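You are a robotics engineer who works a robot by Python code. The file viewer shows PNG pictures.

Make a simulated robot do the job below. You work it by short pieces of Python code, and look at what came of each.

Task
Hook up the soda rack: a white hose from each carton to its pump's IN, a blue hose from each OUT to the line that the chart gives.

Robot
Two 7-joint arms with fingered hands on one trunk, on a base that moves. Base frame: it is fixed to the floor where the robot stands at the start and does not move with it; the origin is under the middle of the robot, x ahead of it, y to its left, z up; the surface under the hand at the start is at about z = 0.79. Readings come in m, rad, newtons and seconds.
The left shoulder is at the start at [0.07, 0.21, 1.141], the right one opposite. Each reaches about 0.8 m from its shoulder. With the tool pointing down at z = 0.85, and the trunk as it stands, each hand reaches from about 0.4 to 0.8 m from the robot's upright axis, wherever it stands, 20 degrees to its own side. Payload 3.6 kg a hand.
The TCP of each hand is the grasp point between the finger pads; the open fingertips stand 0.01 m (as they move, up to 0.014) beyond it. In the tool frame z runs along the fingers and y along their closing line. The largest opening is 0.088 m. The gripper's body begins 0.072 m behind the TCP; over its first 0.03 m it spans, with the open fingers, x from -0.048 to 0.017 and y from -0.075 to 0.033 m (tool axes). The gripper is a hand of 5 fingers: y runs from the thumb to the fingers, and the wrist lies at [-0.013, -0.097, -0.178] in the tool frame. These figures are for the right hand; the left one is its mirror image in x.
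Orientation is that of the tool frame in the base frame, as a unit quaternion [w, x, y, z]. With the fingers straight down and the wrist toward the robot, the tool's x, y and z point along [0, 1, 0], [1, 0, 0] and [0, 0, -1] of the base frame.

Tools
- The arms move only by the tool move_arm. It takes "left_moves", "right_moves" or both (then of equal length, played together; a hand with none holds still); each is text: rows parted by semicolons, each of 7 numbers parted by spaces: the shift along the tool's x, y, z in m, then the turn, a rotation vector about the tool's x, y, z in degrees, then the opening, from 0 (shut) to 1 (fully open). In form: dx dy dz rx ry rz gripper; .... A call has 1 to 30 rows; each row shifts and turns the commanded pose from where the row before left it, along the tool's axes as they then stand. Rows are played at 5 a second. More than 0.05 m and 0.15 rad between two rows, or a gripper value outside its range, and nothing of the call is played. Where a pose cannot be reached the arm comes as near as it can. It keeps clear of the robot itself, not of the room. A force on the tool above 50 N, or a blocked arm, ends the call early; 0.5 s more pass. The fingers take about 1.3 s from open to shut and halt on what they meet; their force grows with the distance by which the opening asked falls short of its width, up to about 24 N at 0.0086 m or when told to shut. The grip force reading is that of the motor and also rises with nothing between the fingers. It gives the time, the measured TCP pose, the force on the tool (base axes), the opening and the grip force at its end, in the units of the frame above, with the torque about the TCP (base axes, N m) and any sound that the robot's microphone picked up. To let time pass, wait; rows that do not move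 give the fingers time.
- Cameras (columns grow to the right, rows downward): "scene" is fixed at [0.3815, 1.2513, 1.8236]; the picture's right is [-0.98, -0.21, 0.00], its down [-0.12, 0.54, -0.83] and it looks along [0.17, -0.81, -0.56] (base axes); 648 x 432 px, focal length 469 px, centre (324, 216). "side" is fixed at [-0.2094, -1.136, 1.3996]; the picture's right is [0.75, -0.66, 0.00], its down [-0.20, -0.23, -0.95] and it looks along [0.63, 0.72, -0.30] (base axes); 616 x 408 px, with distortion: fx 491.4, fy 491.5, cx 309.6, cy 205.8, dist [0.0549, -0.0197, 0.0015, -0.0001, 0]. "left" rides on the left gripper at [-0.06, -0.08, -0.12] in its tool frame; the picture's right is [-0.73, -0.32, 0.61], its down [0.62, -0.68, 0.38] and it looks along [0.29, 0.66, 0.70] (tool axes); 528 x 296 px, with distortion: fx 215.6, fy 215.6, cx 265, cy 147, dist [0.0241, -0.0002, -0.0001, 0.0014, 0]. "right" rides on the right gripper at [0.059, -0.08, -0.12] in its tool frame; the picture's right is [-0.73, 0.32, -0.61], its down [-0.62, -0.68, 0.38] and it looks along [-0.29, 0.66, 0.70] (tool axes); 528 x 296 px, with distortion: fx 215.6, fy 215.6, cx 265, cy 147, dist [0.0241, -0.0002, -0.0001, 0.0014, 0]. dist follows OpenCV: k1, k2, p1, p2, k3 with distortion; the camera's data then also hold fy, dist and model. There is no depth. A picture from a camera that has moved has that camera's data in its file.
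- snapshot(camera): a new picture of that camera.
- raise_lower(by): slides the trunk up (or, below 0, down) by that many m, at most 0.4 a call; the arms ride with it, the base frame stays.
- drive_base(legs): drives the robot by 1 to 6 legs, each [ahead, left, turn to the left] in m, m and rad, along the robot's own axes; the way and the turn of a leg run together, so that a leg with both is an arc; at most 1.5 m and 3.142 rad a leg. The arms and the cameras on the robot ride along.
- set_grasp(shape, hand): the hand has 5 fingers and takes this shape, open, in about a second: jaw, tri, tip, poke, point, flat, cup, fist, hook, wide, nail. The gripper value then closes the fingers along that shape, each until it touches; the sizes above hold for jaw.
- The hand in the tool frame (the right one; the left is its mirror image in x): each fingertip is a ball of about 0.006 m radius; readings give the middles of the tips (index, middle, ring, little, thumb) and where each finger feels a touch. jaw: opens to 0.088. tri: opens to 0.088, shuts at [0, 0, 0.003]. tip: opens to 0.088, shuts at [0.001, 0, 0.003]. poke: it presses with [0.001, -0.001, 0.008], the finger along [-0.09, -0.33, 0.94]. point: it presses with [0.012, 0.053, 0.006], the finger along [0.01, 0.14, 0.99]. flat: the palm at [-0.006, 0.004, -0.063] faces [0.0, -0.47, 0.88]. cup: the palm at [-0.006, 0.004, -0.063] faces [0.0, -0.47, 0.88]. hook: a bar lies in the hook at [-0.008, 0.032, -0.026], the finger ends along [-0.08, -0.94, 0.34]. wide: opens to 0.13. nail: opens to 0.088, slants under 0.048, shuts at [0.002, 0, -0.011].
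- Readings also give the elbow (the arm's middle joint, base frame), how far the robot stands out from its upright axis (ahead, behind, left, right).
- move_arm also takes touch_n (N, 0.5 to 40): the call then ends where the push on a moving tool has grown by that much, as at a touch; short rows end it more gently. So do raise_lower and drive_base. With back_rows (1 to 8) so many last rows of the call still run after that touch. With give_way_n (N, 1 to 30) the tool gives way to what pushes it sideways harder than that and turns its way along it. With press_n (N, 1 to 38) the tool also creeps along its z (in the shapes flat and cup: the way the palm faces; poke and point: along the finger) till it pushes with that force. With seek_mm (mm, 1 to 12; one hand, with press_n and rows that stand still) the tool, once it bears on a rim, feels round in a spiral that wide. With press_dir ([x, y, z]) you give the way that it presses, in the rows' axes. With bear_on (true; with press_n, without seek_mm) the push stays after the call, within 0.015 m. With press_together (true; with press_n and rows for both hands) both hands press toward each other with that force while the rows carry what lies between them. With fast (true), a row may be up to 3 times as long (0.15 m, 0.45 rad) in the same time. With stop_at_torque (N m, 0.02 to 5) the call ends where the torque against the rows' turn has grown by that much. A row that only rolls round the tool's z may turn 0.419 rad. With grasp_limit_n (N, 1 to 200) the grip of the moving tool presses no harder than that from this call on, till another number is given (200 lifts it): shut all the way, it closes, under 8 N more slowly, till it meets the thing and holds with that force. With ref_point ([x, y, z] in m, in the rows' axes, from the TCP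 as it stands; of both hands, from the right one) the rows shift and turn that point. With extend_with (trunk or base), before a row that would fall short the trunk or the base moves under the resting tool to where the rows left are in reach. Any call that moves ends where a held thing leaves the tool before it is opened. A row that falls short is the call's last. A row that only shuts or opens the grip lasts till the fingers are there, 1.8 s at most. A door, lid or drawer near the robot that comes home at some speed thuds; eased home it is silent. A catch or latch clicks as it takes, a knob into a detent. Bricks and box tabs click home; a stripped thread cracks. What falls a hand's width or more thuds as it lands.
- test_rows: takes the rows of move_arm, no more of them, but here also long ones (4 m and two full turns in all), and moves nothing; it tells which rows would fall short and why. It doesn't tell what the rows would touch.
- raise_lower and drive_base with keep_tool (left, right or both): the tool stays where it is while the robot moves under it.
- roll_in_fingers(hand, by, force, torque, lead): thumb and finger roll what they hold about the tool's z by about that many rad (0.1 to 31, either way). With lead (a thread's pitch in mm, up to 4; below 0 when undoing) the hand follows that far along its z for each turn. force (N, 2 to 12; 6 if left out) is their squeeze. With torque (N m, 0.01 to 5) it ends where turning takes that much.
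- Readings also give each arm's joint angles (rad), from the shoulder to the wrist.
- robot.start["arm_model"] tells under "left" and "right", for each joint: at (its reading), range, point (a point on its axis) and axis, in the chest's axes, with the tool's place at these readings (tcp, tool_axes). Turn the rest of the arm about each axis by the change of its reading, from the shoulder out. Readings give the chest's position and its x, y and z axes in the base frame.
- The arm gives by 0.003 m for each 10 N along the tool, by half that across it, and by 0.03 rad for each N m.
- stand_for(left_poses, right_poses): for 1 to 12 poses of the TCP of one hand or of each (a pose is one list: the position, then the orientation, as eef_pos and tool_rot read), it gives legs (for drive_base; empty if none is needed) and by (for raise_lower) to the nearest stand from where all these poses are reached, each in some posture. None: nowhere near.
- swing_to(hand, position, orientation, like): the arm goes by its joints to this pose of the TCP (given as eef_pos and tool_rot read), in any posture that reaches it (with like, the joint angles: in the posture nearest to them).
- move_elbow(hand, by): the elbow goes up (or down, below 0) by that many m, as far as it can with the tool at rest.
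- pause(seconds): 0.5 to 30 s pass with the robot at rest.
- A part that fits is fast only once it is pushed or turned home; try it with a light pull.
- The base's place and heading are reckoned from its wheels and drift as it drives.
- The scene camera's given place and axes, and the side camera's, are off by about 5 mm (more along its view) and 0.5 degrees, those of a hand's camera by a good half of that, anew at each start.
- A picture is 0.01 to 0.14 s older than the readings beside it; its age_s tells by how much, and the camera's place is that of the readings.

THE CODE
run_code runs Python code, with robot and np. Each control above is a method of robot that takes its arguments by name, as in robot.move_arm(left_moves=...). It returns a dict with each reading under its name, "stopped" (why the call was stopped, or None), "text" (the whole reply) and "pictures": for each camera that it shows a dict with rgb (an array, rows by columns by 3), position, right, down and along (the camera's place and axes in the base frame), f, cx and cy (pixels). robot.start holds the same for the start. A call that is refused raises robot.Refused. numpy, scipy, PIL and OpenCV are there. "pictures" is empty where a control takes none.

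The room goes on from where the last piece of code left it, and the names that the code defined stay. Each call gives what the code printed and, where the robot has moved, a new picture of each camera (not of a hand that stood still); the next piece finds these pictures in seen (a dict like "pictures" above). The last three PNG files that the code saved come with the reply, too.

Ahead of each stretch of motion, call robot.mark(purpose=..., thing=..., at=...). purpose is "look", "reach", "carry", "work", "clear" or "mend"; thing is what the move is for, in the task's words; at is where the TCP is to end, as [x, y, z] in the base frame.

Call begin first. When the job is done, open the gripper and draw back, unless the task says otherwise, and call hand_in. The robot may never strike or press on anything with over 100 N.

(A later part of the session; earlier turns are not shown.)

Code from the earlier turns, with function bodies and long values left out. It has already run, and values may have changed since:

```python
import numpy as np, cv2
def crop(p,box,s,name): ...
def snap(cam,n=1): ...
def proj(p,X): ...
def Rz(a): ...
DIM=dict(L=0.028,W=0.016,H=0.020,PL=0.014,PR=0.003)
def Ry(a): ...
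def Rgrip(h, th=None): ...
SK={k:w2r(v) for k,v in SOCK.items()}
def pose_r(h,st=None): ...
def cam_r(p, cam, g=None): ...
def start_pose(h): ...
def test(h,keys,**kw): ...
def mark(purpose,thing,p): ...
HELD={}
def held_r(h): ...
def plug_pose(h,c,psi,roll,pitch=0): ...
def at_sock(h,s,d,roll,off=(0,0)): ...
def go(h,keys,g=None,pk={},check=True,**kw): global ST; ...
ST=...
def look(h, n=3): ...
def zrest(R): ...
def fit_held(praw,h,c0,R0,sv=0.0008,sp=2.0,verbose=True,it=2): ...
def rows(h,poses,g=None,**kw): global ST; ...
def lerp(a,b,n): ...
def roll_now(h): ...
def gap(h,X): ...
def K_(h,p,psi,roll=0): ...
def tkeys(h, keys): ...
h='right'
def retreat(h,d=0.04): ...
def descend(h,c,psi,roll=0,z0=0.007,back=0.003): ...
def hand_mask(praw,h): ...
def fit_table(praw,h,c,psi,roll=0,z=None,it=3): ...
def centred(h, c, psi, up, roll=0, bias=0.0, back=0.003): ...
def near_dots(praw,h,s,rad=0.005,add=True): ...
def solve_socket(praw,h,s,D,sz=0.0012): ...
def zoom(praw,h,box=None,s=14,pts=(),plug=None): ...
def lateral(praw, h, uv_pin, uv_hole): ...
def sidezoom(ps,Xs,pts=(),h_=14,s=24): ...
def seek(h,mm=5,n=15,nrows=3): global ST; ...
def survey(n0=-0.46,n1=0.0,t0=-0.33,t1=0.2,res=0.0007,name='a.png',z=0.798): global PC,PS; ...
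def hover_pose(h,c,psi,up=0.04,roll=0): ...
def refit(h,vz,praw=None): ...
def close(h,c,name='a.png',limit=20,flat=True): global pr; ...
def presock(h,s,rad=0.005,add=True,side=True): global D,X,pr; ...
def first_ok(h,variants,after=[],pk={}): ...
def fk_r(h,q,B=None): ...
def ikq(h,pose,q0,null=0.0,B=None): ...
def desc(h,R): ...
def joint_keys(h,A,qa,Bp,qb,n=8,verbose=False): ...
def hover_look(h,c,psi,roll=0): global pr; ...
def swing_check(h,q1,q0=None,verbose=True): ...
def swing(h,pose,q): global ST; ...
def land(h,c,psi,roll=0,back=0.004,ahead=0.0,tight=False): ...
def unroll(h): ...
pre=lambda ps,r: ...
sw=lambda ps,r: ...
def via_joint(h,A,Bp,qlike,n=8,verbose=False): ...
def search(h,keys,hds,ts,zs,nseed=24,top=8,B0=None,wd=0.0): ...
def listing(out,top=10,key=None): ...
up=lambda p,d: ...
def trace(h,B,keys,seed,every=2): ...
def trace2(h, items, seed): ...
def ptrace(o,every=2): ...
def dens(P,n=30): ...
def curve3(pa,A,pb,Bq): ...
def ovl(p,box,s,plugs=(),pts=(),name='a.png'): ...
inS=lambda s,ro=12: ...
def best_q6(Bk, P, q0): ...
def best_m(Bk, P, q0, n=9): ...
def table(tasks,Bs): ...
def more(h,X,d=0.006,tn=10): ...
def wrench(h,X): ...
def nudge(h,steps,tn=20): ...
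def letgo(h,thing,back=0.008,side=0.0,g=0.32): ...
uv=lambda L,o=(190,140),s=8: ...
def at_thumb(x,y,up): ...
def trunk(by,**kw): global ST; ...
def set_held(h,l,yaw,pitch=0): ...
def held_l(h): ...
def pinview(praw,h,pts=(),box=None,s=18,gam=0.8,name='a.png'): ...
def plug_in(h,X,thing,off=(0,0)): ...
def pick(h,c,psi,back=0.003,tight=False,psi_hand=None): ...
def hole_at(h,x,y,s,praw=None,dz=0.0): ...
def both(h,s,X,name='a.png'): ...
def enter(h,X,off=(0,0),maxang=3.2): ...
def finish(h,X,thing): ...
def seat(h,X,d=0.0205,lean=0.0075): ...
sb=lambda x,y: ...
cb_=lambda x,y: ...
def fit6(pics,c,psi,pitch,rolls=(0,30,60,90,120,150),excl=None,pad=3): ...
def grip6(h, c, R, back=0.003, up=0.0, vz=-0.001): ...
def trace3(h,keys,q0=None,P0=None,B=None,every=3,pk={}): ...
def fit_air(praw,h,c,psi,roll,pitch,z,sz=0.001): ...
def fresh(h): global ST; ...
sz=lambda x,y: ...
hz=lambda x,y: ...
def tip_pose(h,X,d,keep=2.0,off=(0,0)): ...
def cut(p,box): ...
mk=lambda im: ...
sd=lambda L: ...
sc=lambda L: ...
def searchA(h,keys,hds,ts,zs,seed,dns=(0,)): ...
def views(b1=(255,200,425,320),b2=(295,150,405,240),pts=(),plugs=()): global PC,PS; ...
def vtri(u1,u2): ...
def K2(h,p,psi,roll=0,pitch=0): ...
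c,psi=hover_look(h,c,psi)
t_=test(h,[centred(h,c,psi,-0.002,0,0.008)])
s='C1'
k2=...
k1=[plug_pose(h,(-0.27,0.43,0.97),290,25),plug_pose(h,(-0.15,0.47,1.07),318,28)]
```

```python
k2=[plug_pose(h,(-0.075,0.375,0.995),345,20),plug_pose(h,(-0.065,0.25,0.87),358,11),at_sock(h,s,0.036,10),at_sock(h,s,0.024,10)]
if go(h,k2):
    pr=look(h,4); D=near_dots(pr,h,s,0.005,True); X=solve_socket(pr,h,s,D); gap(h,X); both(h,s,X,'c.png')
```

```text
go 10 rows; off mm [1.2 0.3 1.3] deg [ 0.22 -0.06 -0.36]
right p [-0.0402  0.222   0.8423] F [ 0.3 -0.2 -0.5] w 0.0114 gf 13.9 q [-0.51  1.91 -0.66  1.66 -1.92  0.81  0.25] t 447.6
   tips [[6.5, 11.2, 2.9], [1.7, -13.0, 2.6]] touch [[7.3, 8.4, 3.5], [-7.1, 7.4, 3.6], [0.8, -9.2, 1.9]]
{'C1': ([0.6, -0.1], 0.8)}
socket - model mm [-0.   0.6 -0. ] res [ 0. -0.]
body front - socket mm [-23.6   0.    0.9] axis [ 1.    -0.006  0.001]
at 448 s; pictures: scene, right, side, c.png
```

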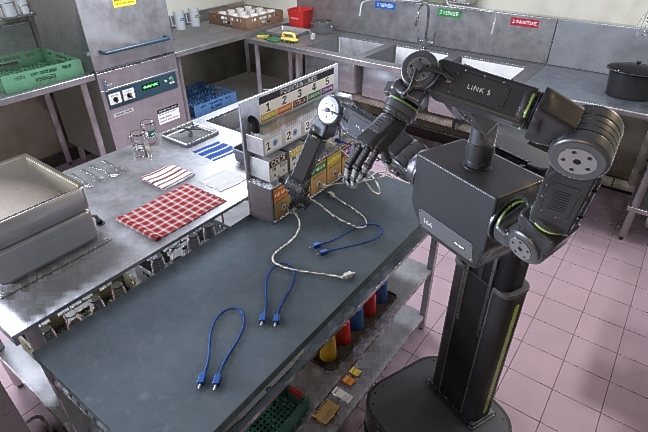

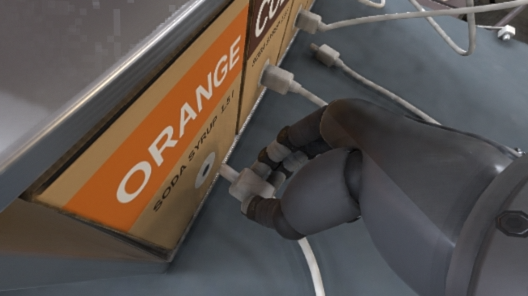

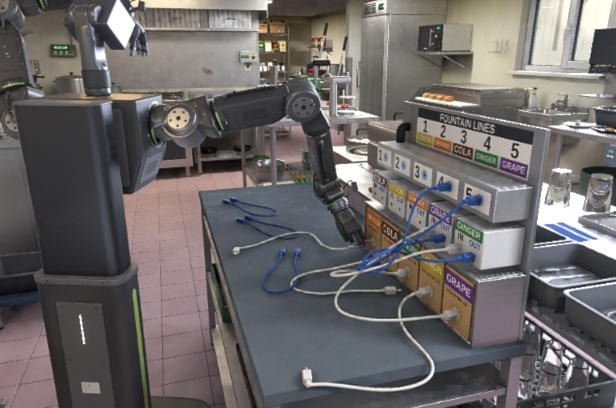

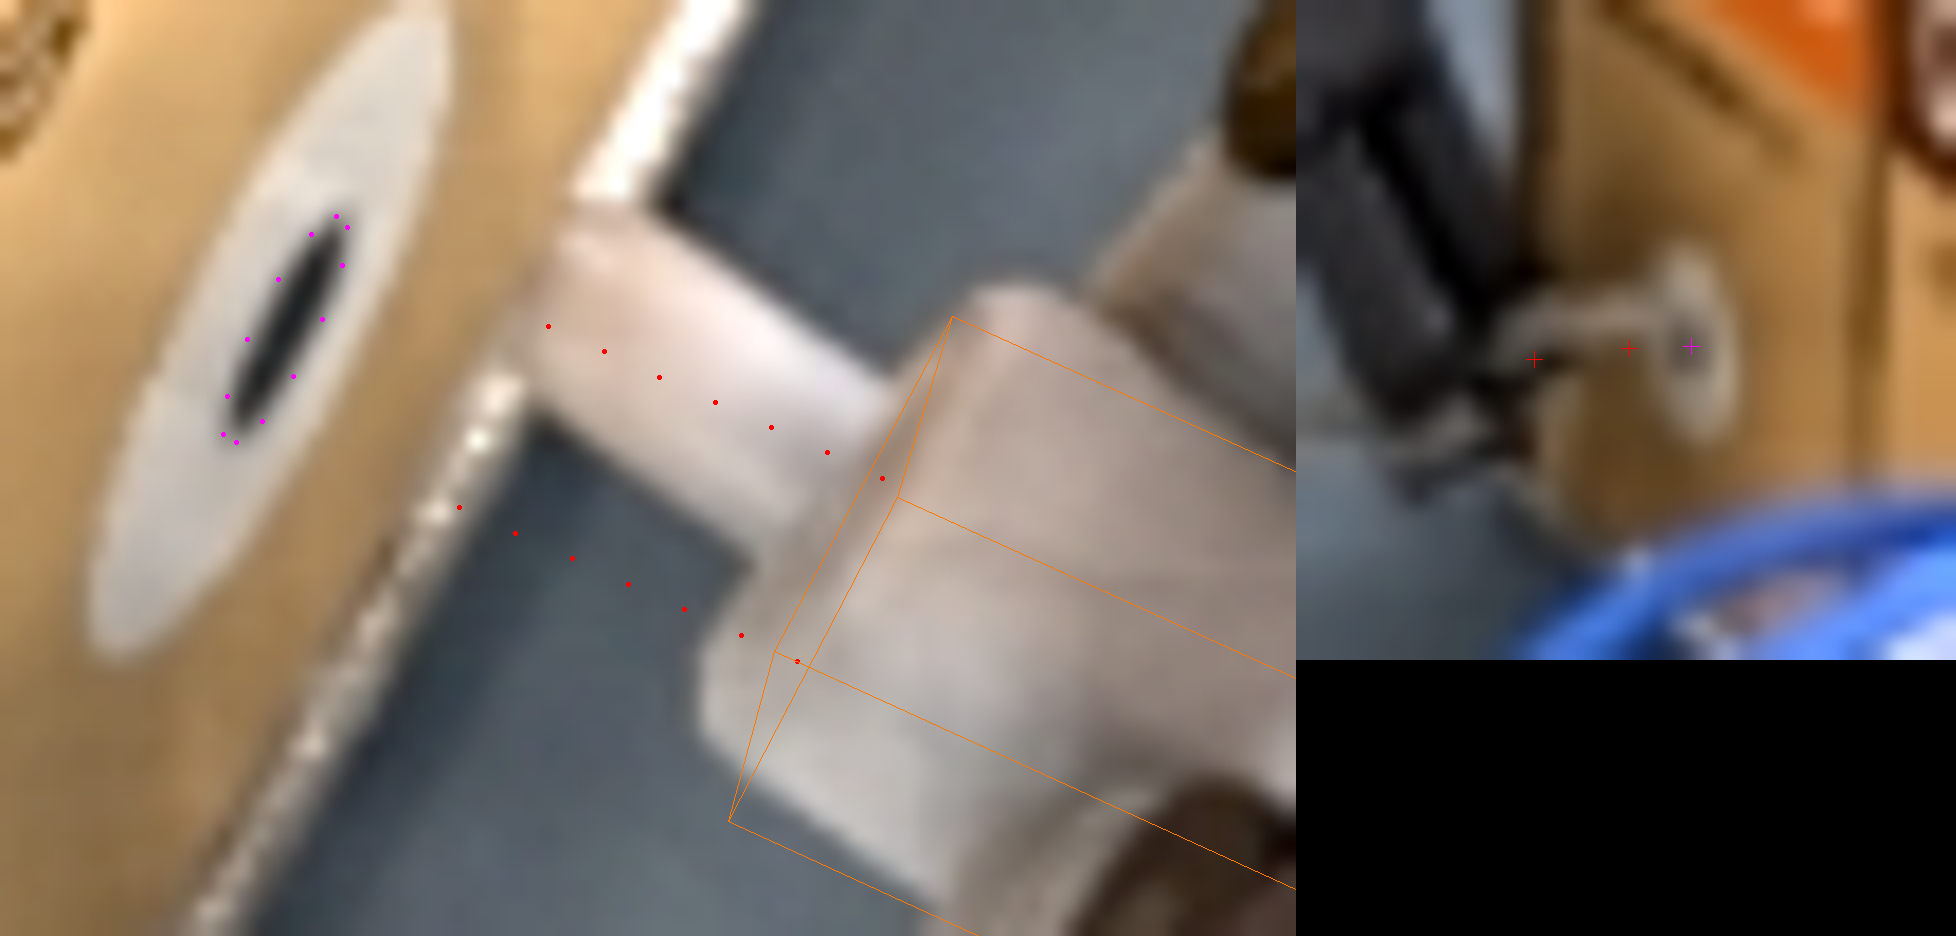

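```python
set_held(h,(3.0,0.8,-0.3),-1,-10); N=Rgrip(h).T
fit_held(pr,h,*HELD[h],sv=0.0007,sp=10); print(held_l(h)); gap(h,X); both(h,s,X,'c.png')
```

```text
held: centre [ 5.   1.3 -0.8] tip [31.  -0.4  8.2] roll/pitch/yaw [  8.4 -19.5  -2.2] change [ 1.9  0.6 -0.9  8.4 -9.4 -2. ] e 13.6
(array([ 5. ,  1.3, -0.8]), array([  8.4, -19.5,  -2.2]))
body front - socket mm [-22.3  -1.7   5.2] axis [ 0.941 -0.117  0.316]
at 448 s; pictures: c.png
```

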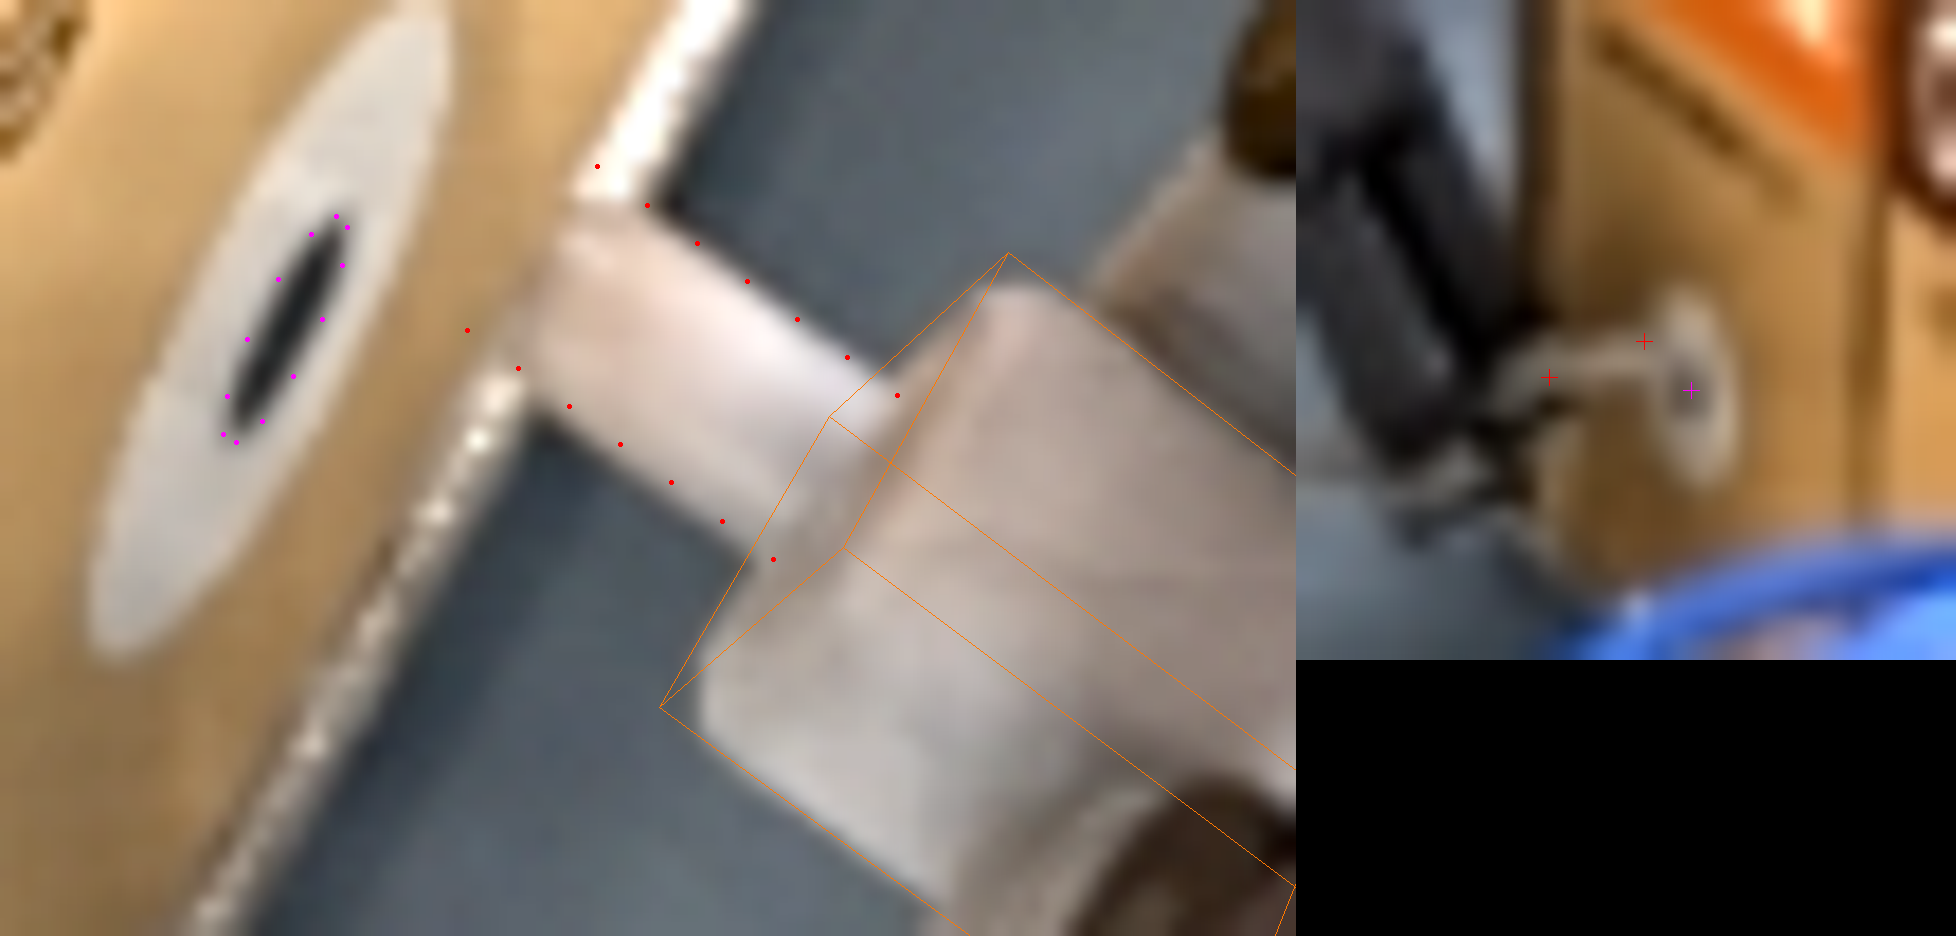

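```python
PS=cam_r(snap('side',24),'side'); PC=cam_r(snap('scene',16),'scene'); c_,Rp=held_r(h); off=SK[s]-X
u=proj(PS,SK[s])[0]; bx=(int(u[0])-18,int(u[1])-9,int(u[0])+8,int(u[1])+11); ovl(PS,bx,50,[(c_+off,Rp)],[SK[s]],name='a.png')
u=proj(PC,SK[s])[0]; bx=(int(u[0])-8,int(u[1])-10,int(u[0])+22,int(u[1])+14); ovl(PC,bx,40,[(c_+off,Rp)],[SK[s]],name='b.png')
```

```text
at 448 s; pictures: a.png, b.png
```

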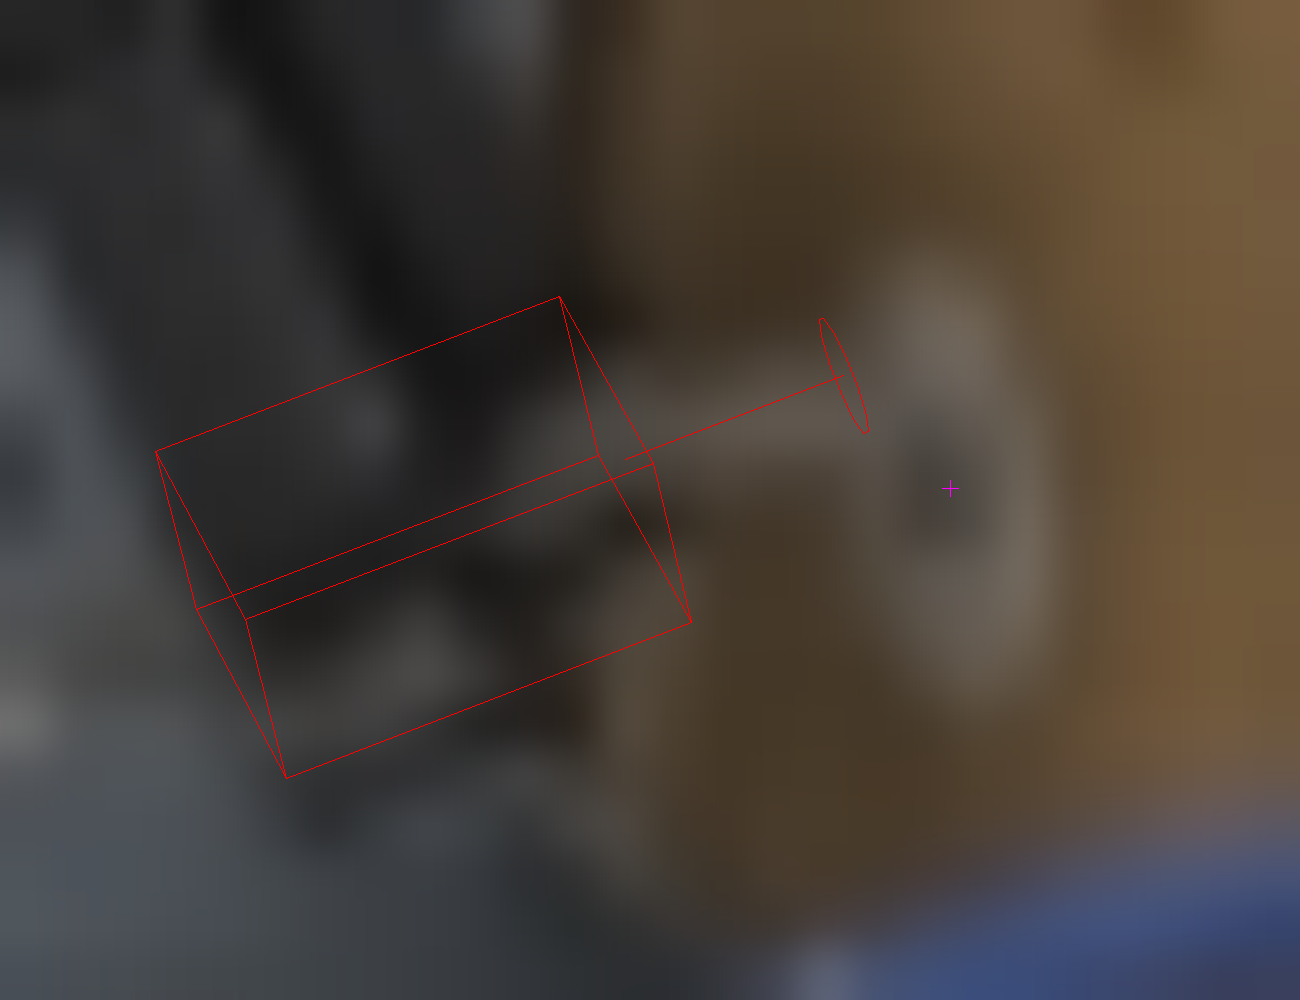

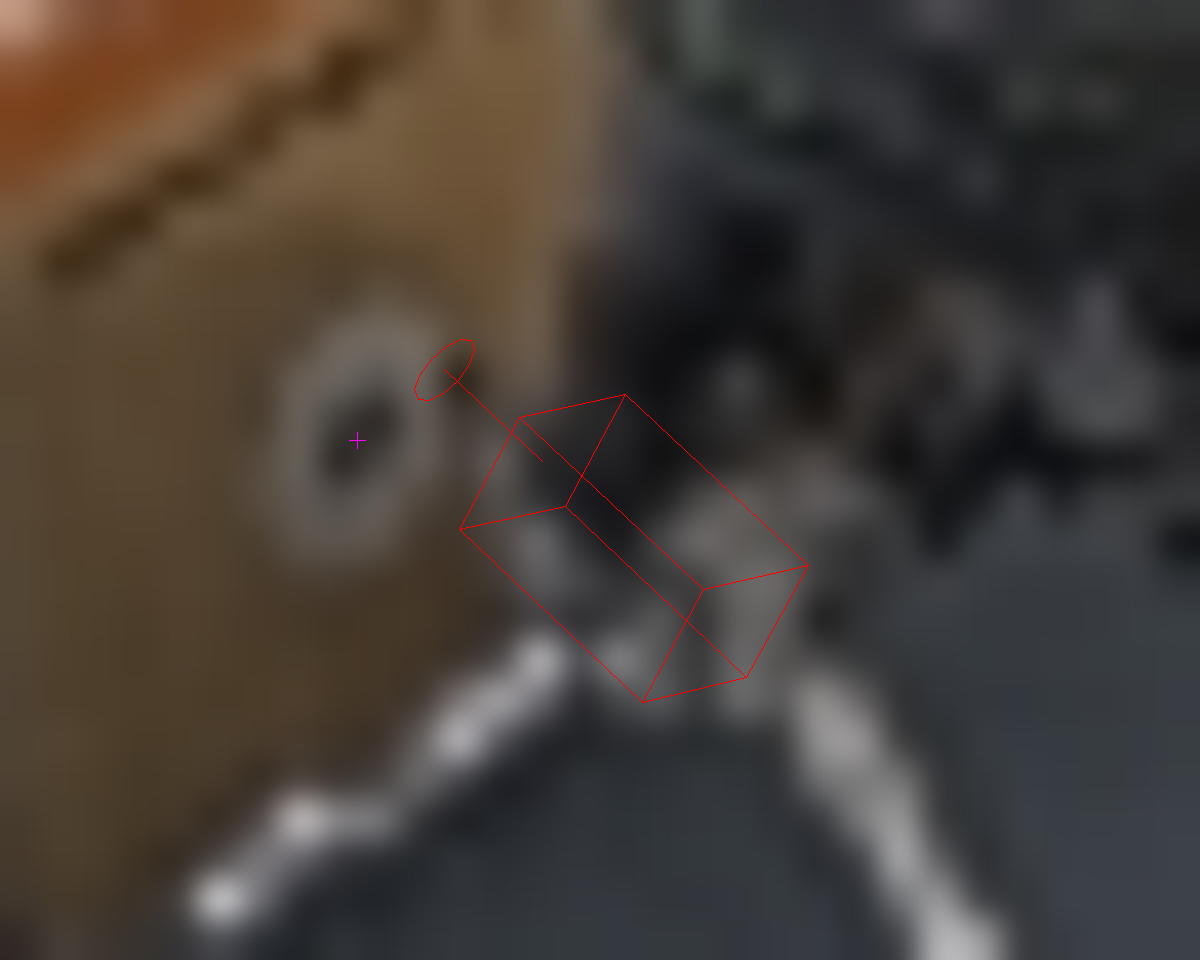

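```python
set_held(h,(4.6,0.8,-0.3),-4,-14); fit_held(pr,h,*HELD[h],sv=0.00005,sp=0.1); print(held_l(h)); gap(h,X); both(h,s,X,'c.png')
```

```text
held: centre [ 4.7  1.7 -0.3] tip [31.3 -1.5  6.3] roll/pitch/yaw [  8.1 -14.3  -5.8] change [ 0.   0.9 -0.   8.3 -0.  -2.8] e 13.3
(array([ 4.7,  1.7, -0.3]), array([  8.1, -14.3,  -5.8]))
body front - socket mm [-22.4  -1.9   4.4] axis [ 0.964 -0.155  0.217]
at 448 s; pictures: c.png
```

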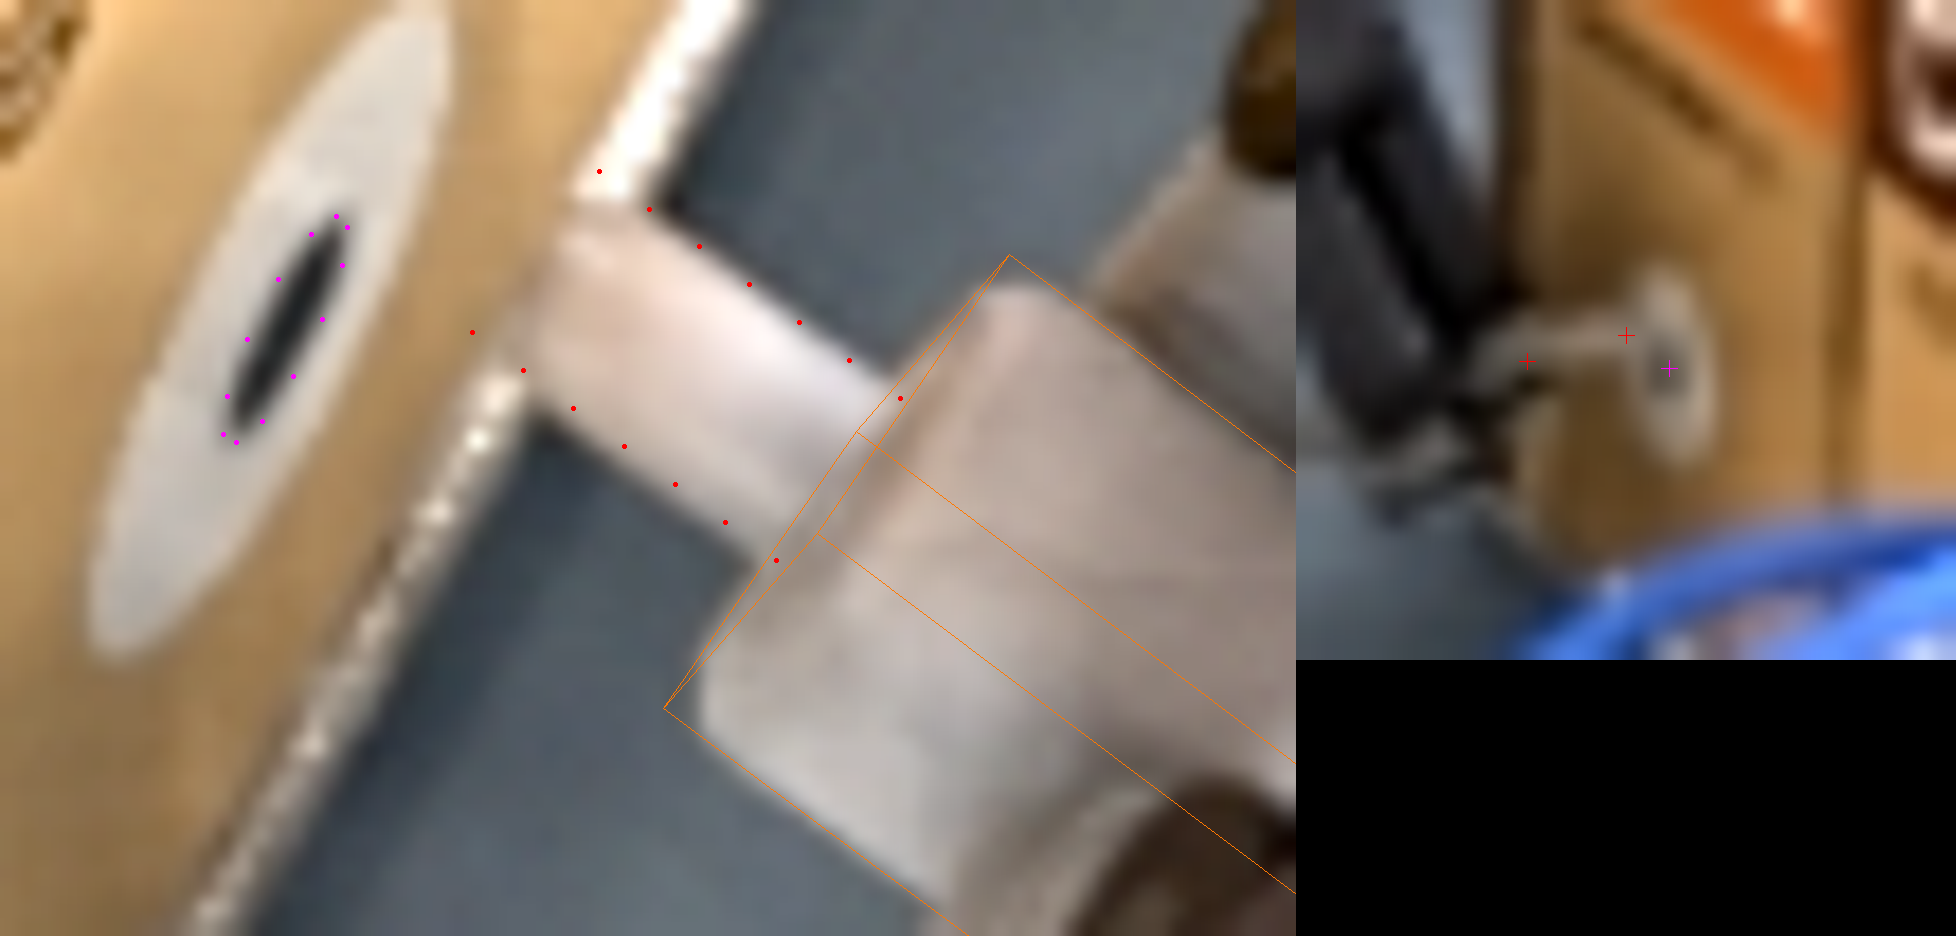

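```python
a=start_pose(h); R=Rz(np.radians(7))@Ry(np.radians(5))@a[1]; tipl=HELD[h][0]+HELD[h][1][:,0]*(DIM['L']/2+DIM['PL'])
at=lambda d,R=R:(X+[-d,0,0]-R@tipl,R)
mark('work','white hose plug into the ORANGE carton',at(-0.014)[0])
rows(h,lerp(a,at(0.0045),3),touch_n=5)
pr=look(h,4); D=near_dots(pr,h,s,0.005,False); gap(h,X); both(h,s,X,'c.png')
```

```text
right p [-0.0369  0.2218  0.8377] F [-0.2  0.   0.2] w 0.0114 gf 13.8 q [-0.51  1.91 -0.69  1.62 -1.86  0.73  0.04] t 448.8
   tips [[6.5, 11.2, 2.9], [0.7, -11.9, 1.6]] touch [[6.7, 8.1, 3.3], [-7.4, 6.7, 3.1], [0.7, -9.0, 2.8]]
{'C1': ([0.6, 0.6], 0.4)}
body front - socket mm [-18.2  -0.   -1.3] axis [ 0.99  -0.034  0.134]
at 449 s; pictures: scene, right, side, c.png
```

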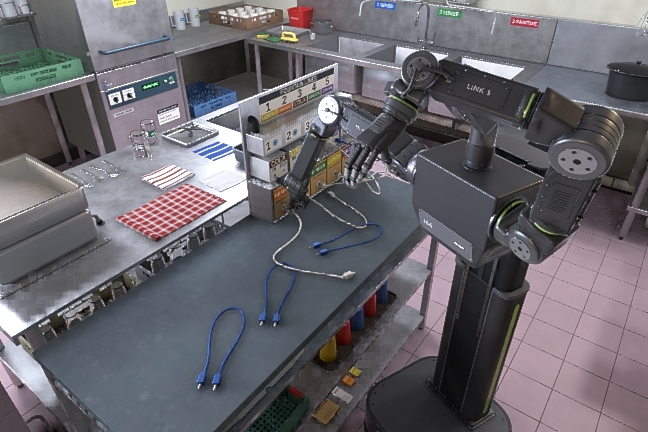

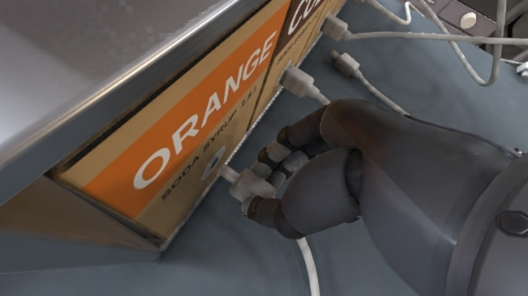

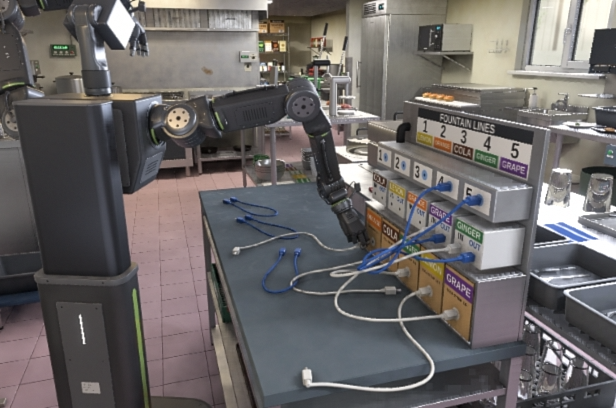

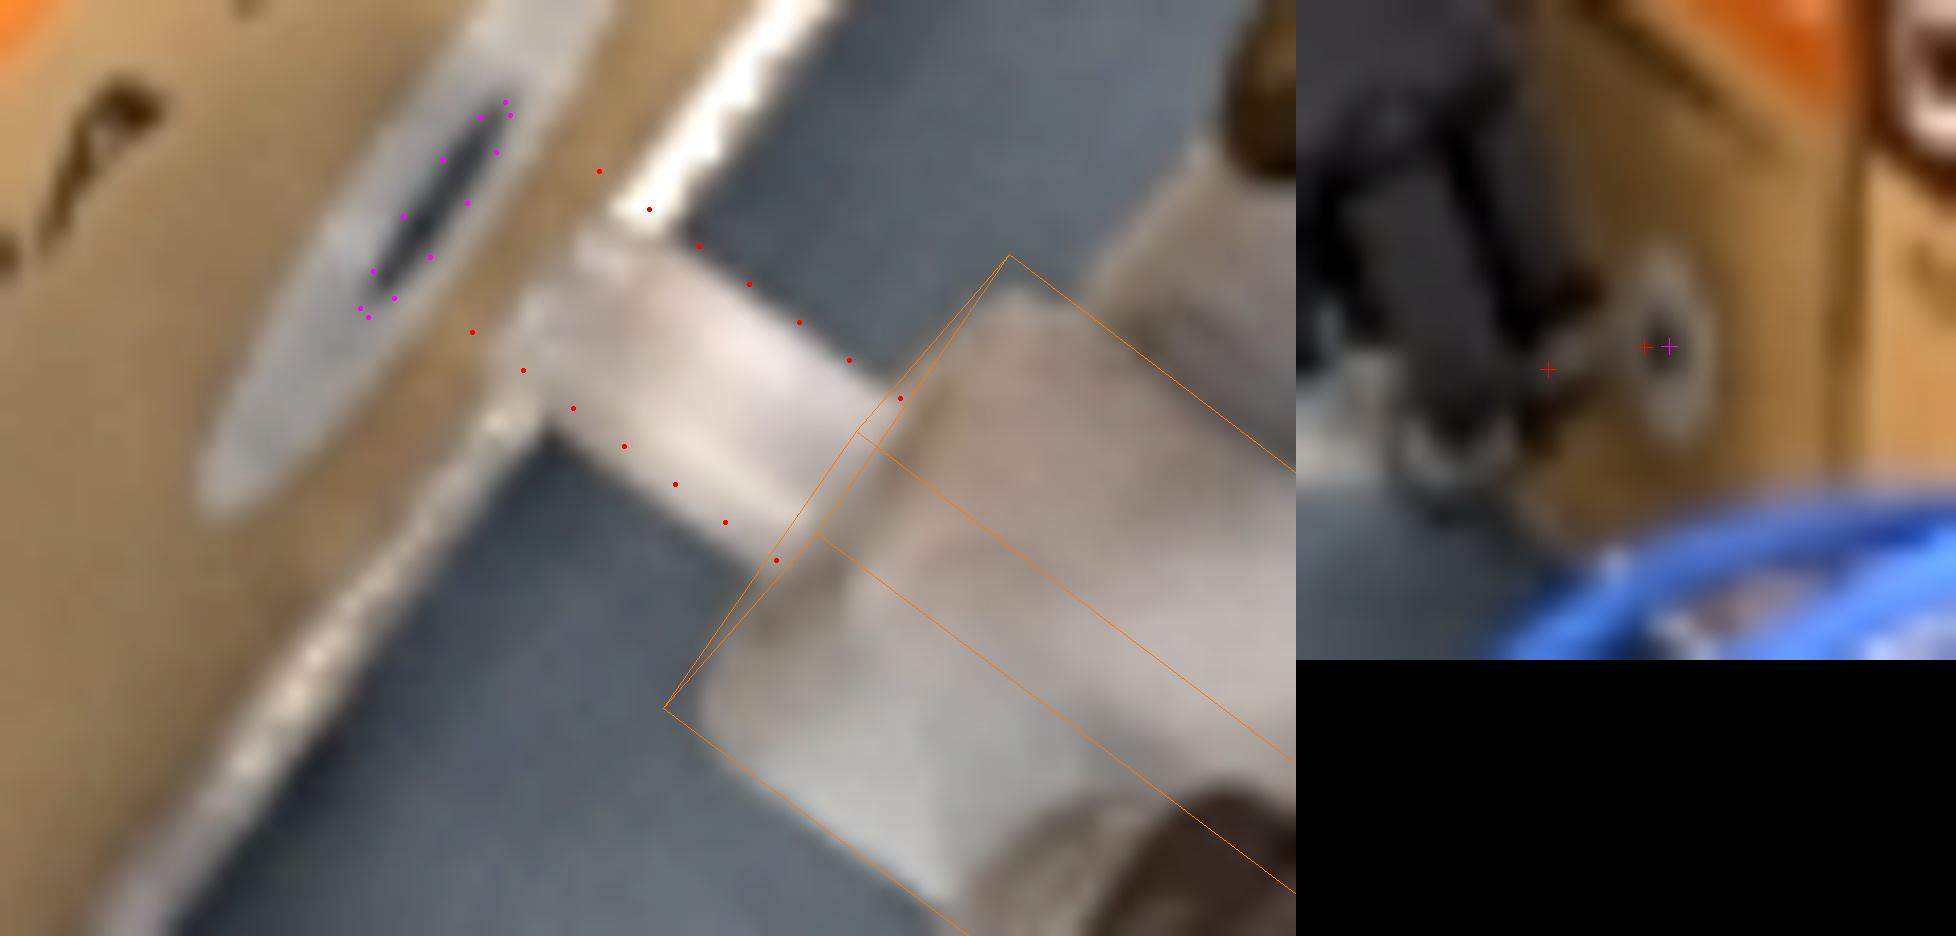

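```python
a=start_pose(h); b=(a[0]+[0.0040,-0.0003,-0.0004],a[1]); e=(a[0]+[0.0100,-0.0005,0.0004],a[1])
rows(h,lerp(a,b,2)+lerp(b,e,3),touch_n=6); g=gap(h,X); wrench(h,X)
if not ST['stopped']:
    a=start_pose(h); ps=[(a[0]+[0.0195*u,0.0075*max(0,(u-0.3)/0.7),0.002*min(1,2*u)],a[1]) for u in np.linspace(0,1,9)[1:]]
    rows(h,ps,touch_n=24,grasp_limit_n=200); gap(h,X); wrench(h,X)
    if 'snap' in ST['text']: finish(h,X,'white hose plug in the ORANGE carton')
```

```text
right p [-0.029   0.2209  0.8378] F [-2.2 -0.8 -0.3] w 0.0117 gf 20.0 q [-0.51  1.9  -0.67  1.58 -1.83  0.73 -0.01] t 450.4
   tips [[6.4, 12.4, 3.5], [-0.3, -12.9, 2.0]] touch [[7.0, 8.3, 2.4], [-6.3, 8.1, 2.9], [-0.4, -8.4, 2.1]]
body front - socket mm [-10.5  -1.1  -1.1] axis [ 0.99  -0.031  0.137]
   F [-2.2 -0.8 -0.3] M about pin [-0.016  0.048 -0.021] False
right p [-0.0158  0.2235  0.8415] F [-21.2  -8.2   2.8] w 0.0111 gf 24.3 q [-0.52  1.85 -0.61  1.5  -1.78  0.78 -0.12] t 452.5
   tips [[5.3, 11.9, 3.6], [-3.7, -11.6, 1.6]] touch [[5.8, 9.7, 3.6], [-12.2, 7.7, 2.7], [-3.8, -7.1, 1.6]]
body front - socket mm [2.7 1.3 2.4] axis [ 0.991 -0.036  0.129]
   F [-21.2  -8.2   2.8] M about pin [-0.054  0.055 -0.006] False
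at 452 s; pictures: scene, right, left, side
```

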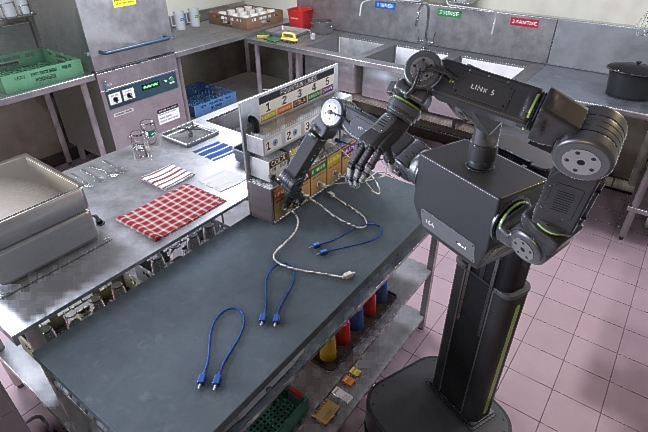

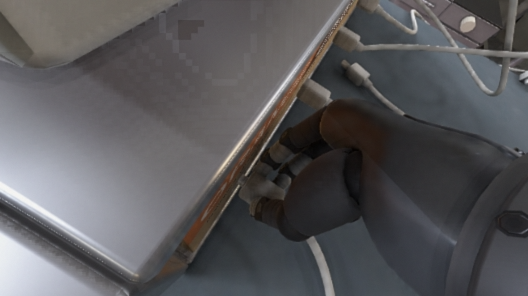

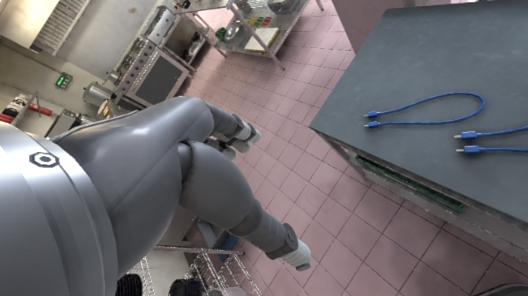

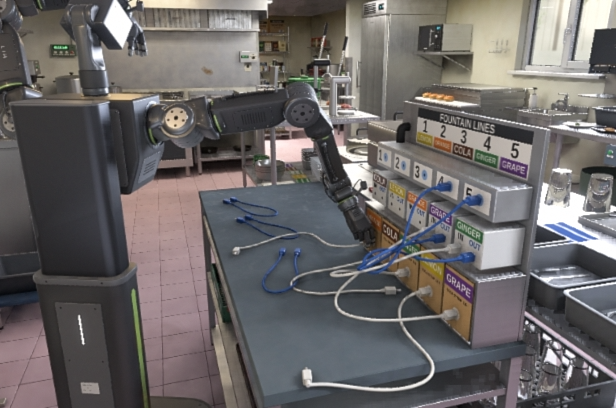

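```python
p_=snap(h,4); crop(p_,(215,150,305,220),16,'a.png'); PS=cam_r(snap('side',10),'side'); ovl(PS,(330,160,410,260),12,name='b.png'); print(ST['text'][-700:])
```

```text
e: tri
right_fingertips: [[0.0053, 0.0119, 0.0036], [-0.0113, 0.0108, 0.0025], [-0.0211, -0.0047, -0.0555], [-0.031, -0.0044, -0.0593], [-0.0037, -0.0116, 0.0016]]
right_touch: [[0.0058, 0.0097, 0.0036], [-0.0122, 0.0077, 0.0027], -, -, [-0.0038, -0.0071, 0.0016]]
right_joint angles: [-0.522, 1.854, -0.606, 1.496, -1.777, 0.782, -0.124]
right_elbow: [0.6373, -0.1474, 1.2598]
right joints allow a turn about the tool's z of: [2.618, -0.873]
trunk travel left (down, up): [-0.747, 0.193]
robot x, y, heading: [0.2031, 0.1421, 0.736]
stands out: [0.469, 0.267, 0.37, 0.722]
chest position: [0.2007, 0.146, 1.2115]
chest axes: [[0.7424, 0.67, 0.0017], [-0.67, 0.7424, -0.0018], [-0.0025, 0.0002, 1.0]]
at 452 s; pictures: a.png, b.png
```

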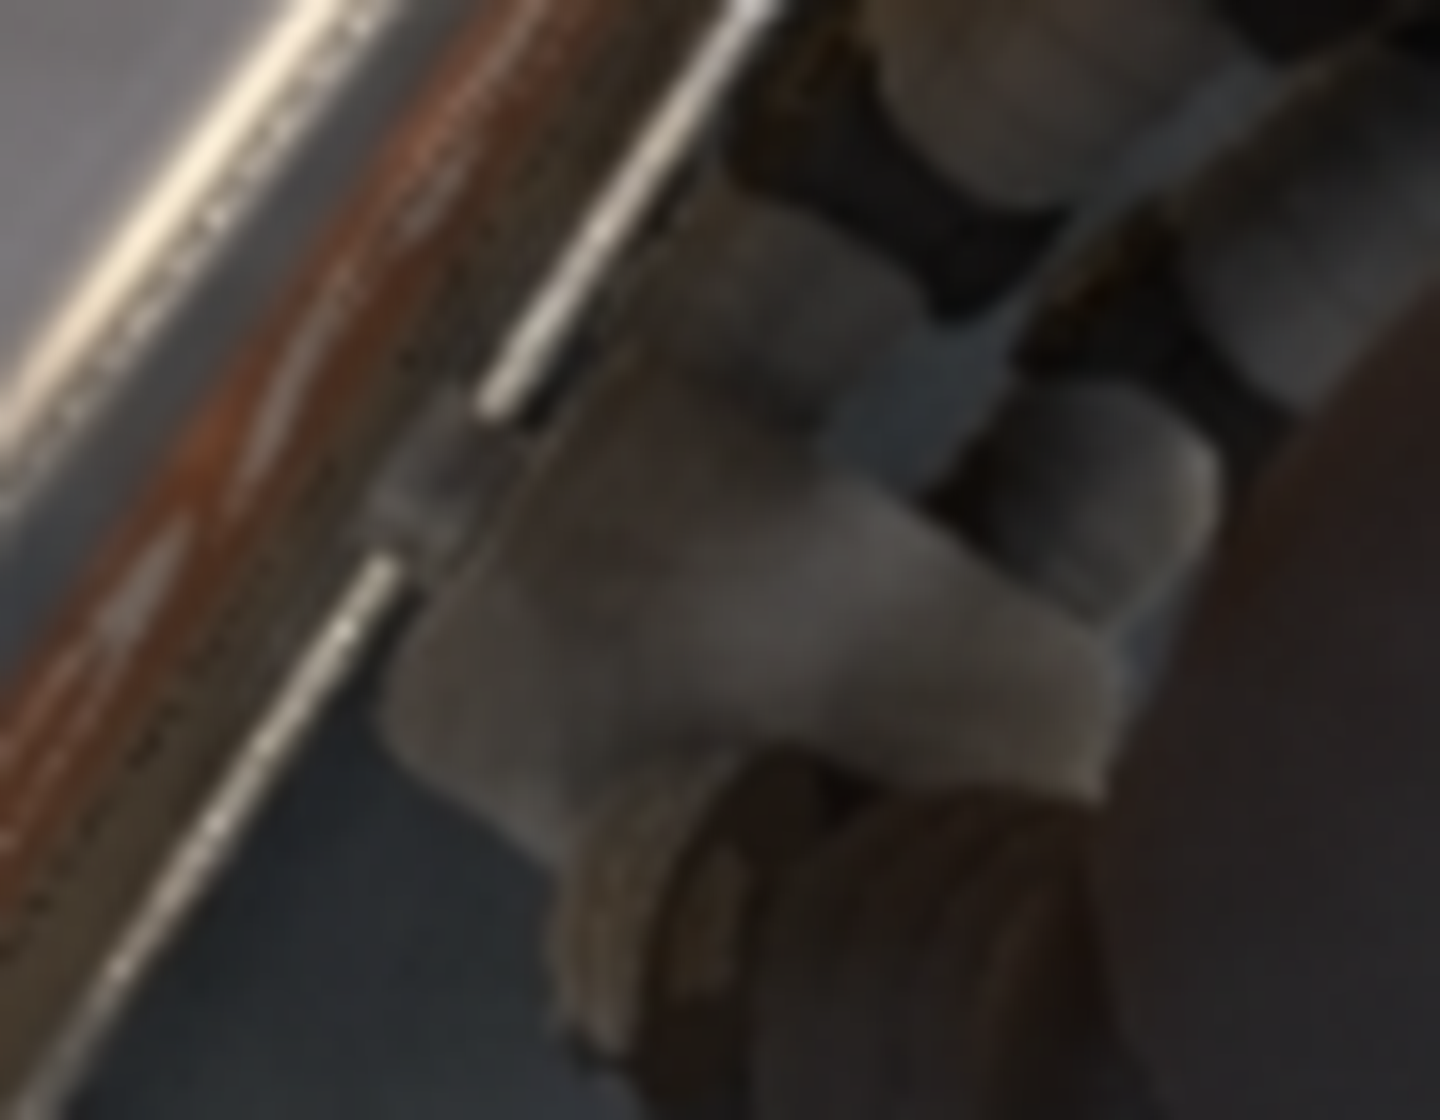

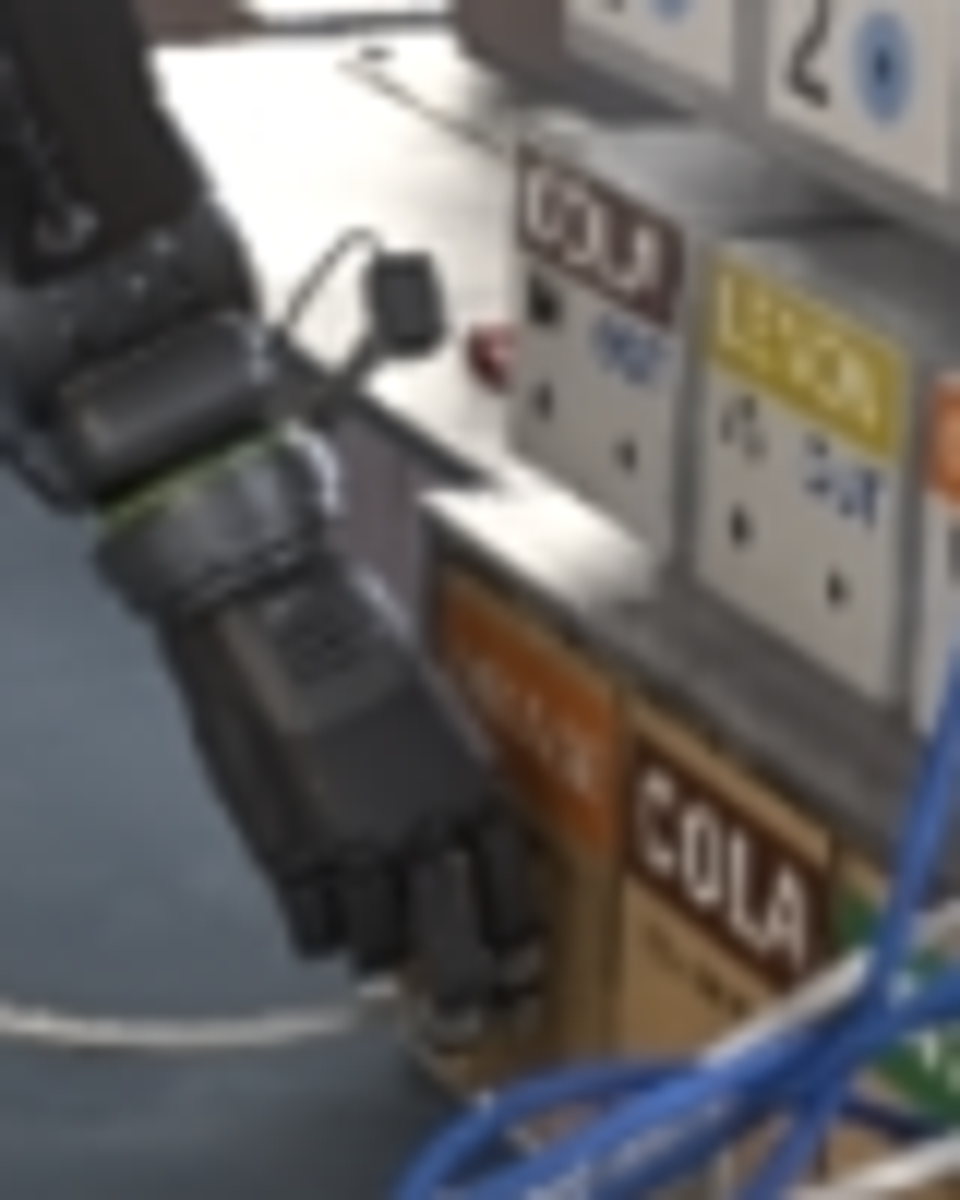

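```python
r=nudge(h,[(1.5,0.5,0),(1.5,0.5,0),(1.0,0.3,0)],tn=12); gap(h,X); wrench(h,X)
if r: finish(h,X,'white hose plug in the ORANGE carton')
p_=snap(h,4); crop(p_,(215,150,305,220),14,'a.png')
```

```text
right p [-0.0121  0.2254  0.8433] F [-20.   -8.4   1.8] w 0.0112 gf 23.9 q [-0.52  1.85 -0.59  1.48 -1.77  0.79 -0.14] t 453.5
   tips [[5.3, 11.9, 3.6], [-3.7, -11.6, 1.6]] touch [[6.1, 11.7, 3.6], [-11.7, 8.1, 3.0], [-4.0, -7.9, 1.3]]
  EXTRA: ['heard: snap']
body front - socket mm [6.5 3.2 4.2] axis [ 0.991 -0.036  0.129]
   F [-20.   -8.4   1.8] M about pin [-0.012 -0.004 -0.004] True
right p [-0.014   0.2223  0.8393] F [-4.6 -1.  -0.7] w 0.0306 gf 0.1 q [-0.52  1.87 -0.64  1.51 -1.79  0.76 -0.1 ] t 455.2
   tips [[7.2, 20.0, 2.2], [-0.1, -20.3, 2.2]] touch [[11.5, 20.0, 9.2]]
at 455 s; pictures: scene, right, left, side, a.png
```

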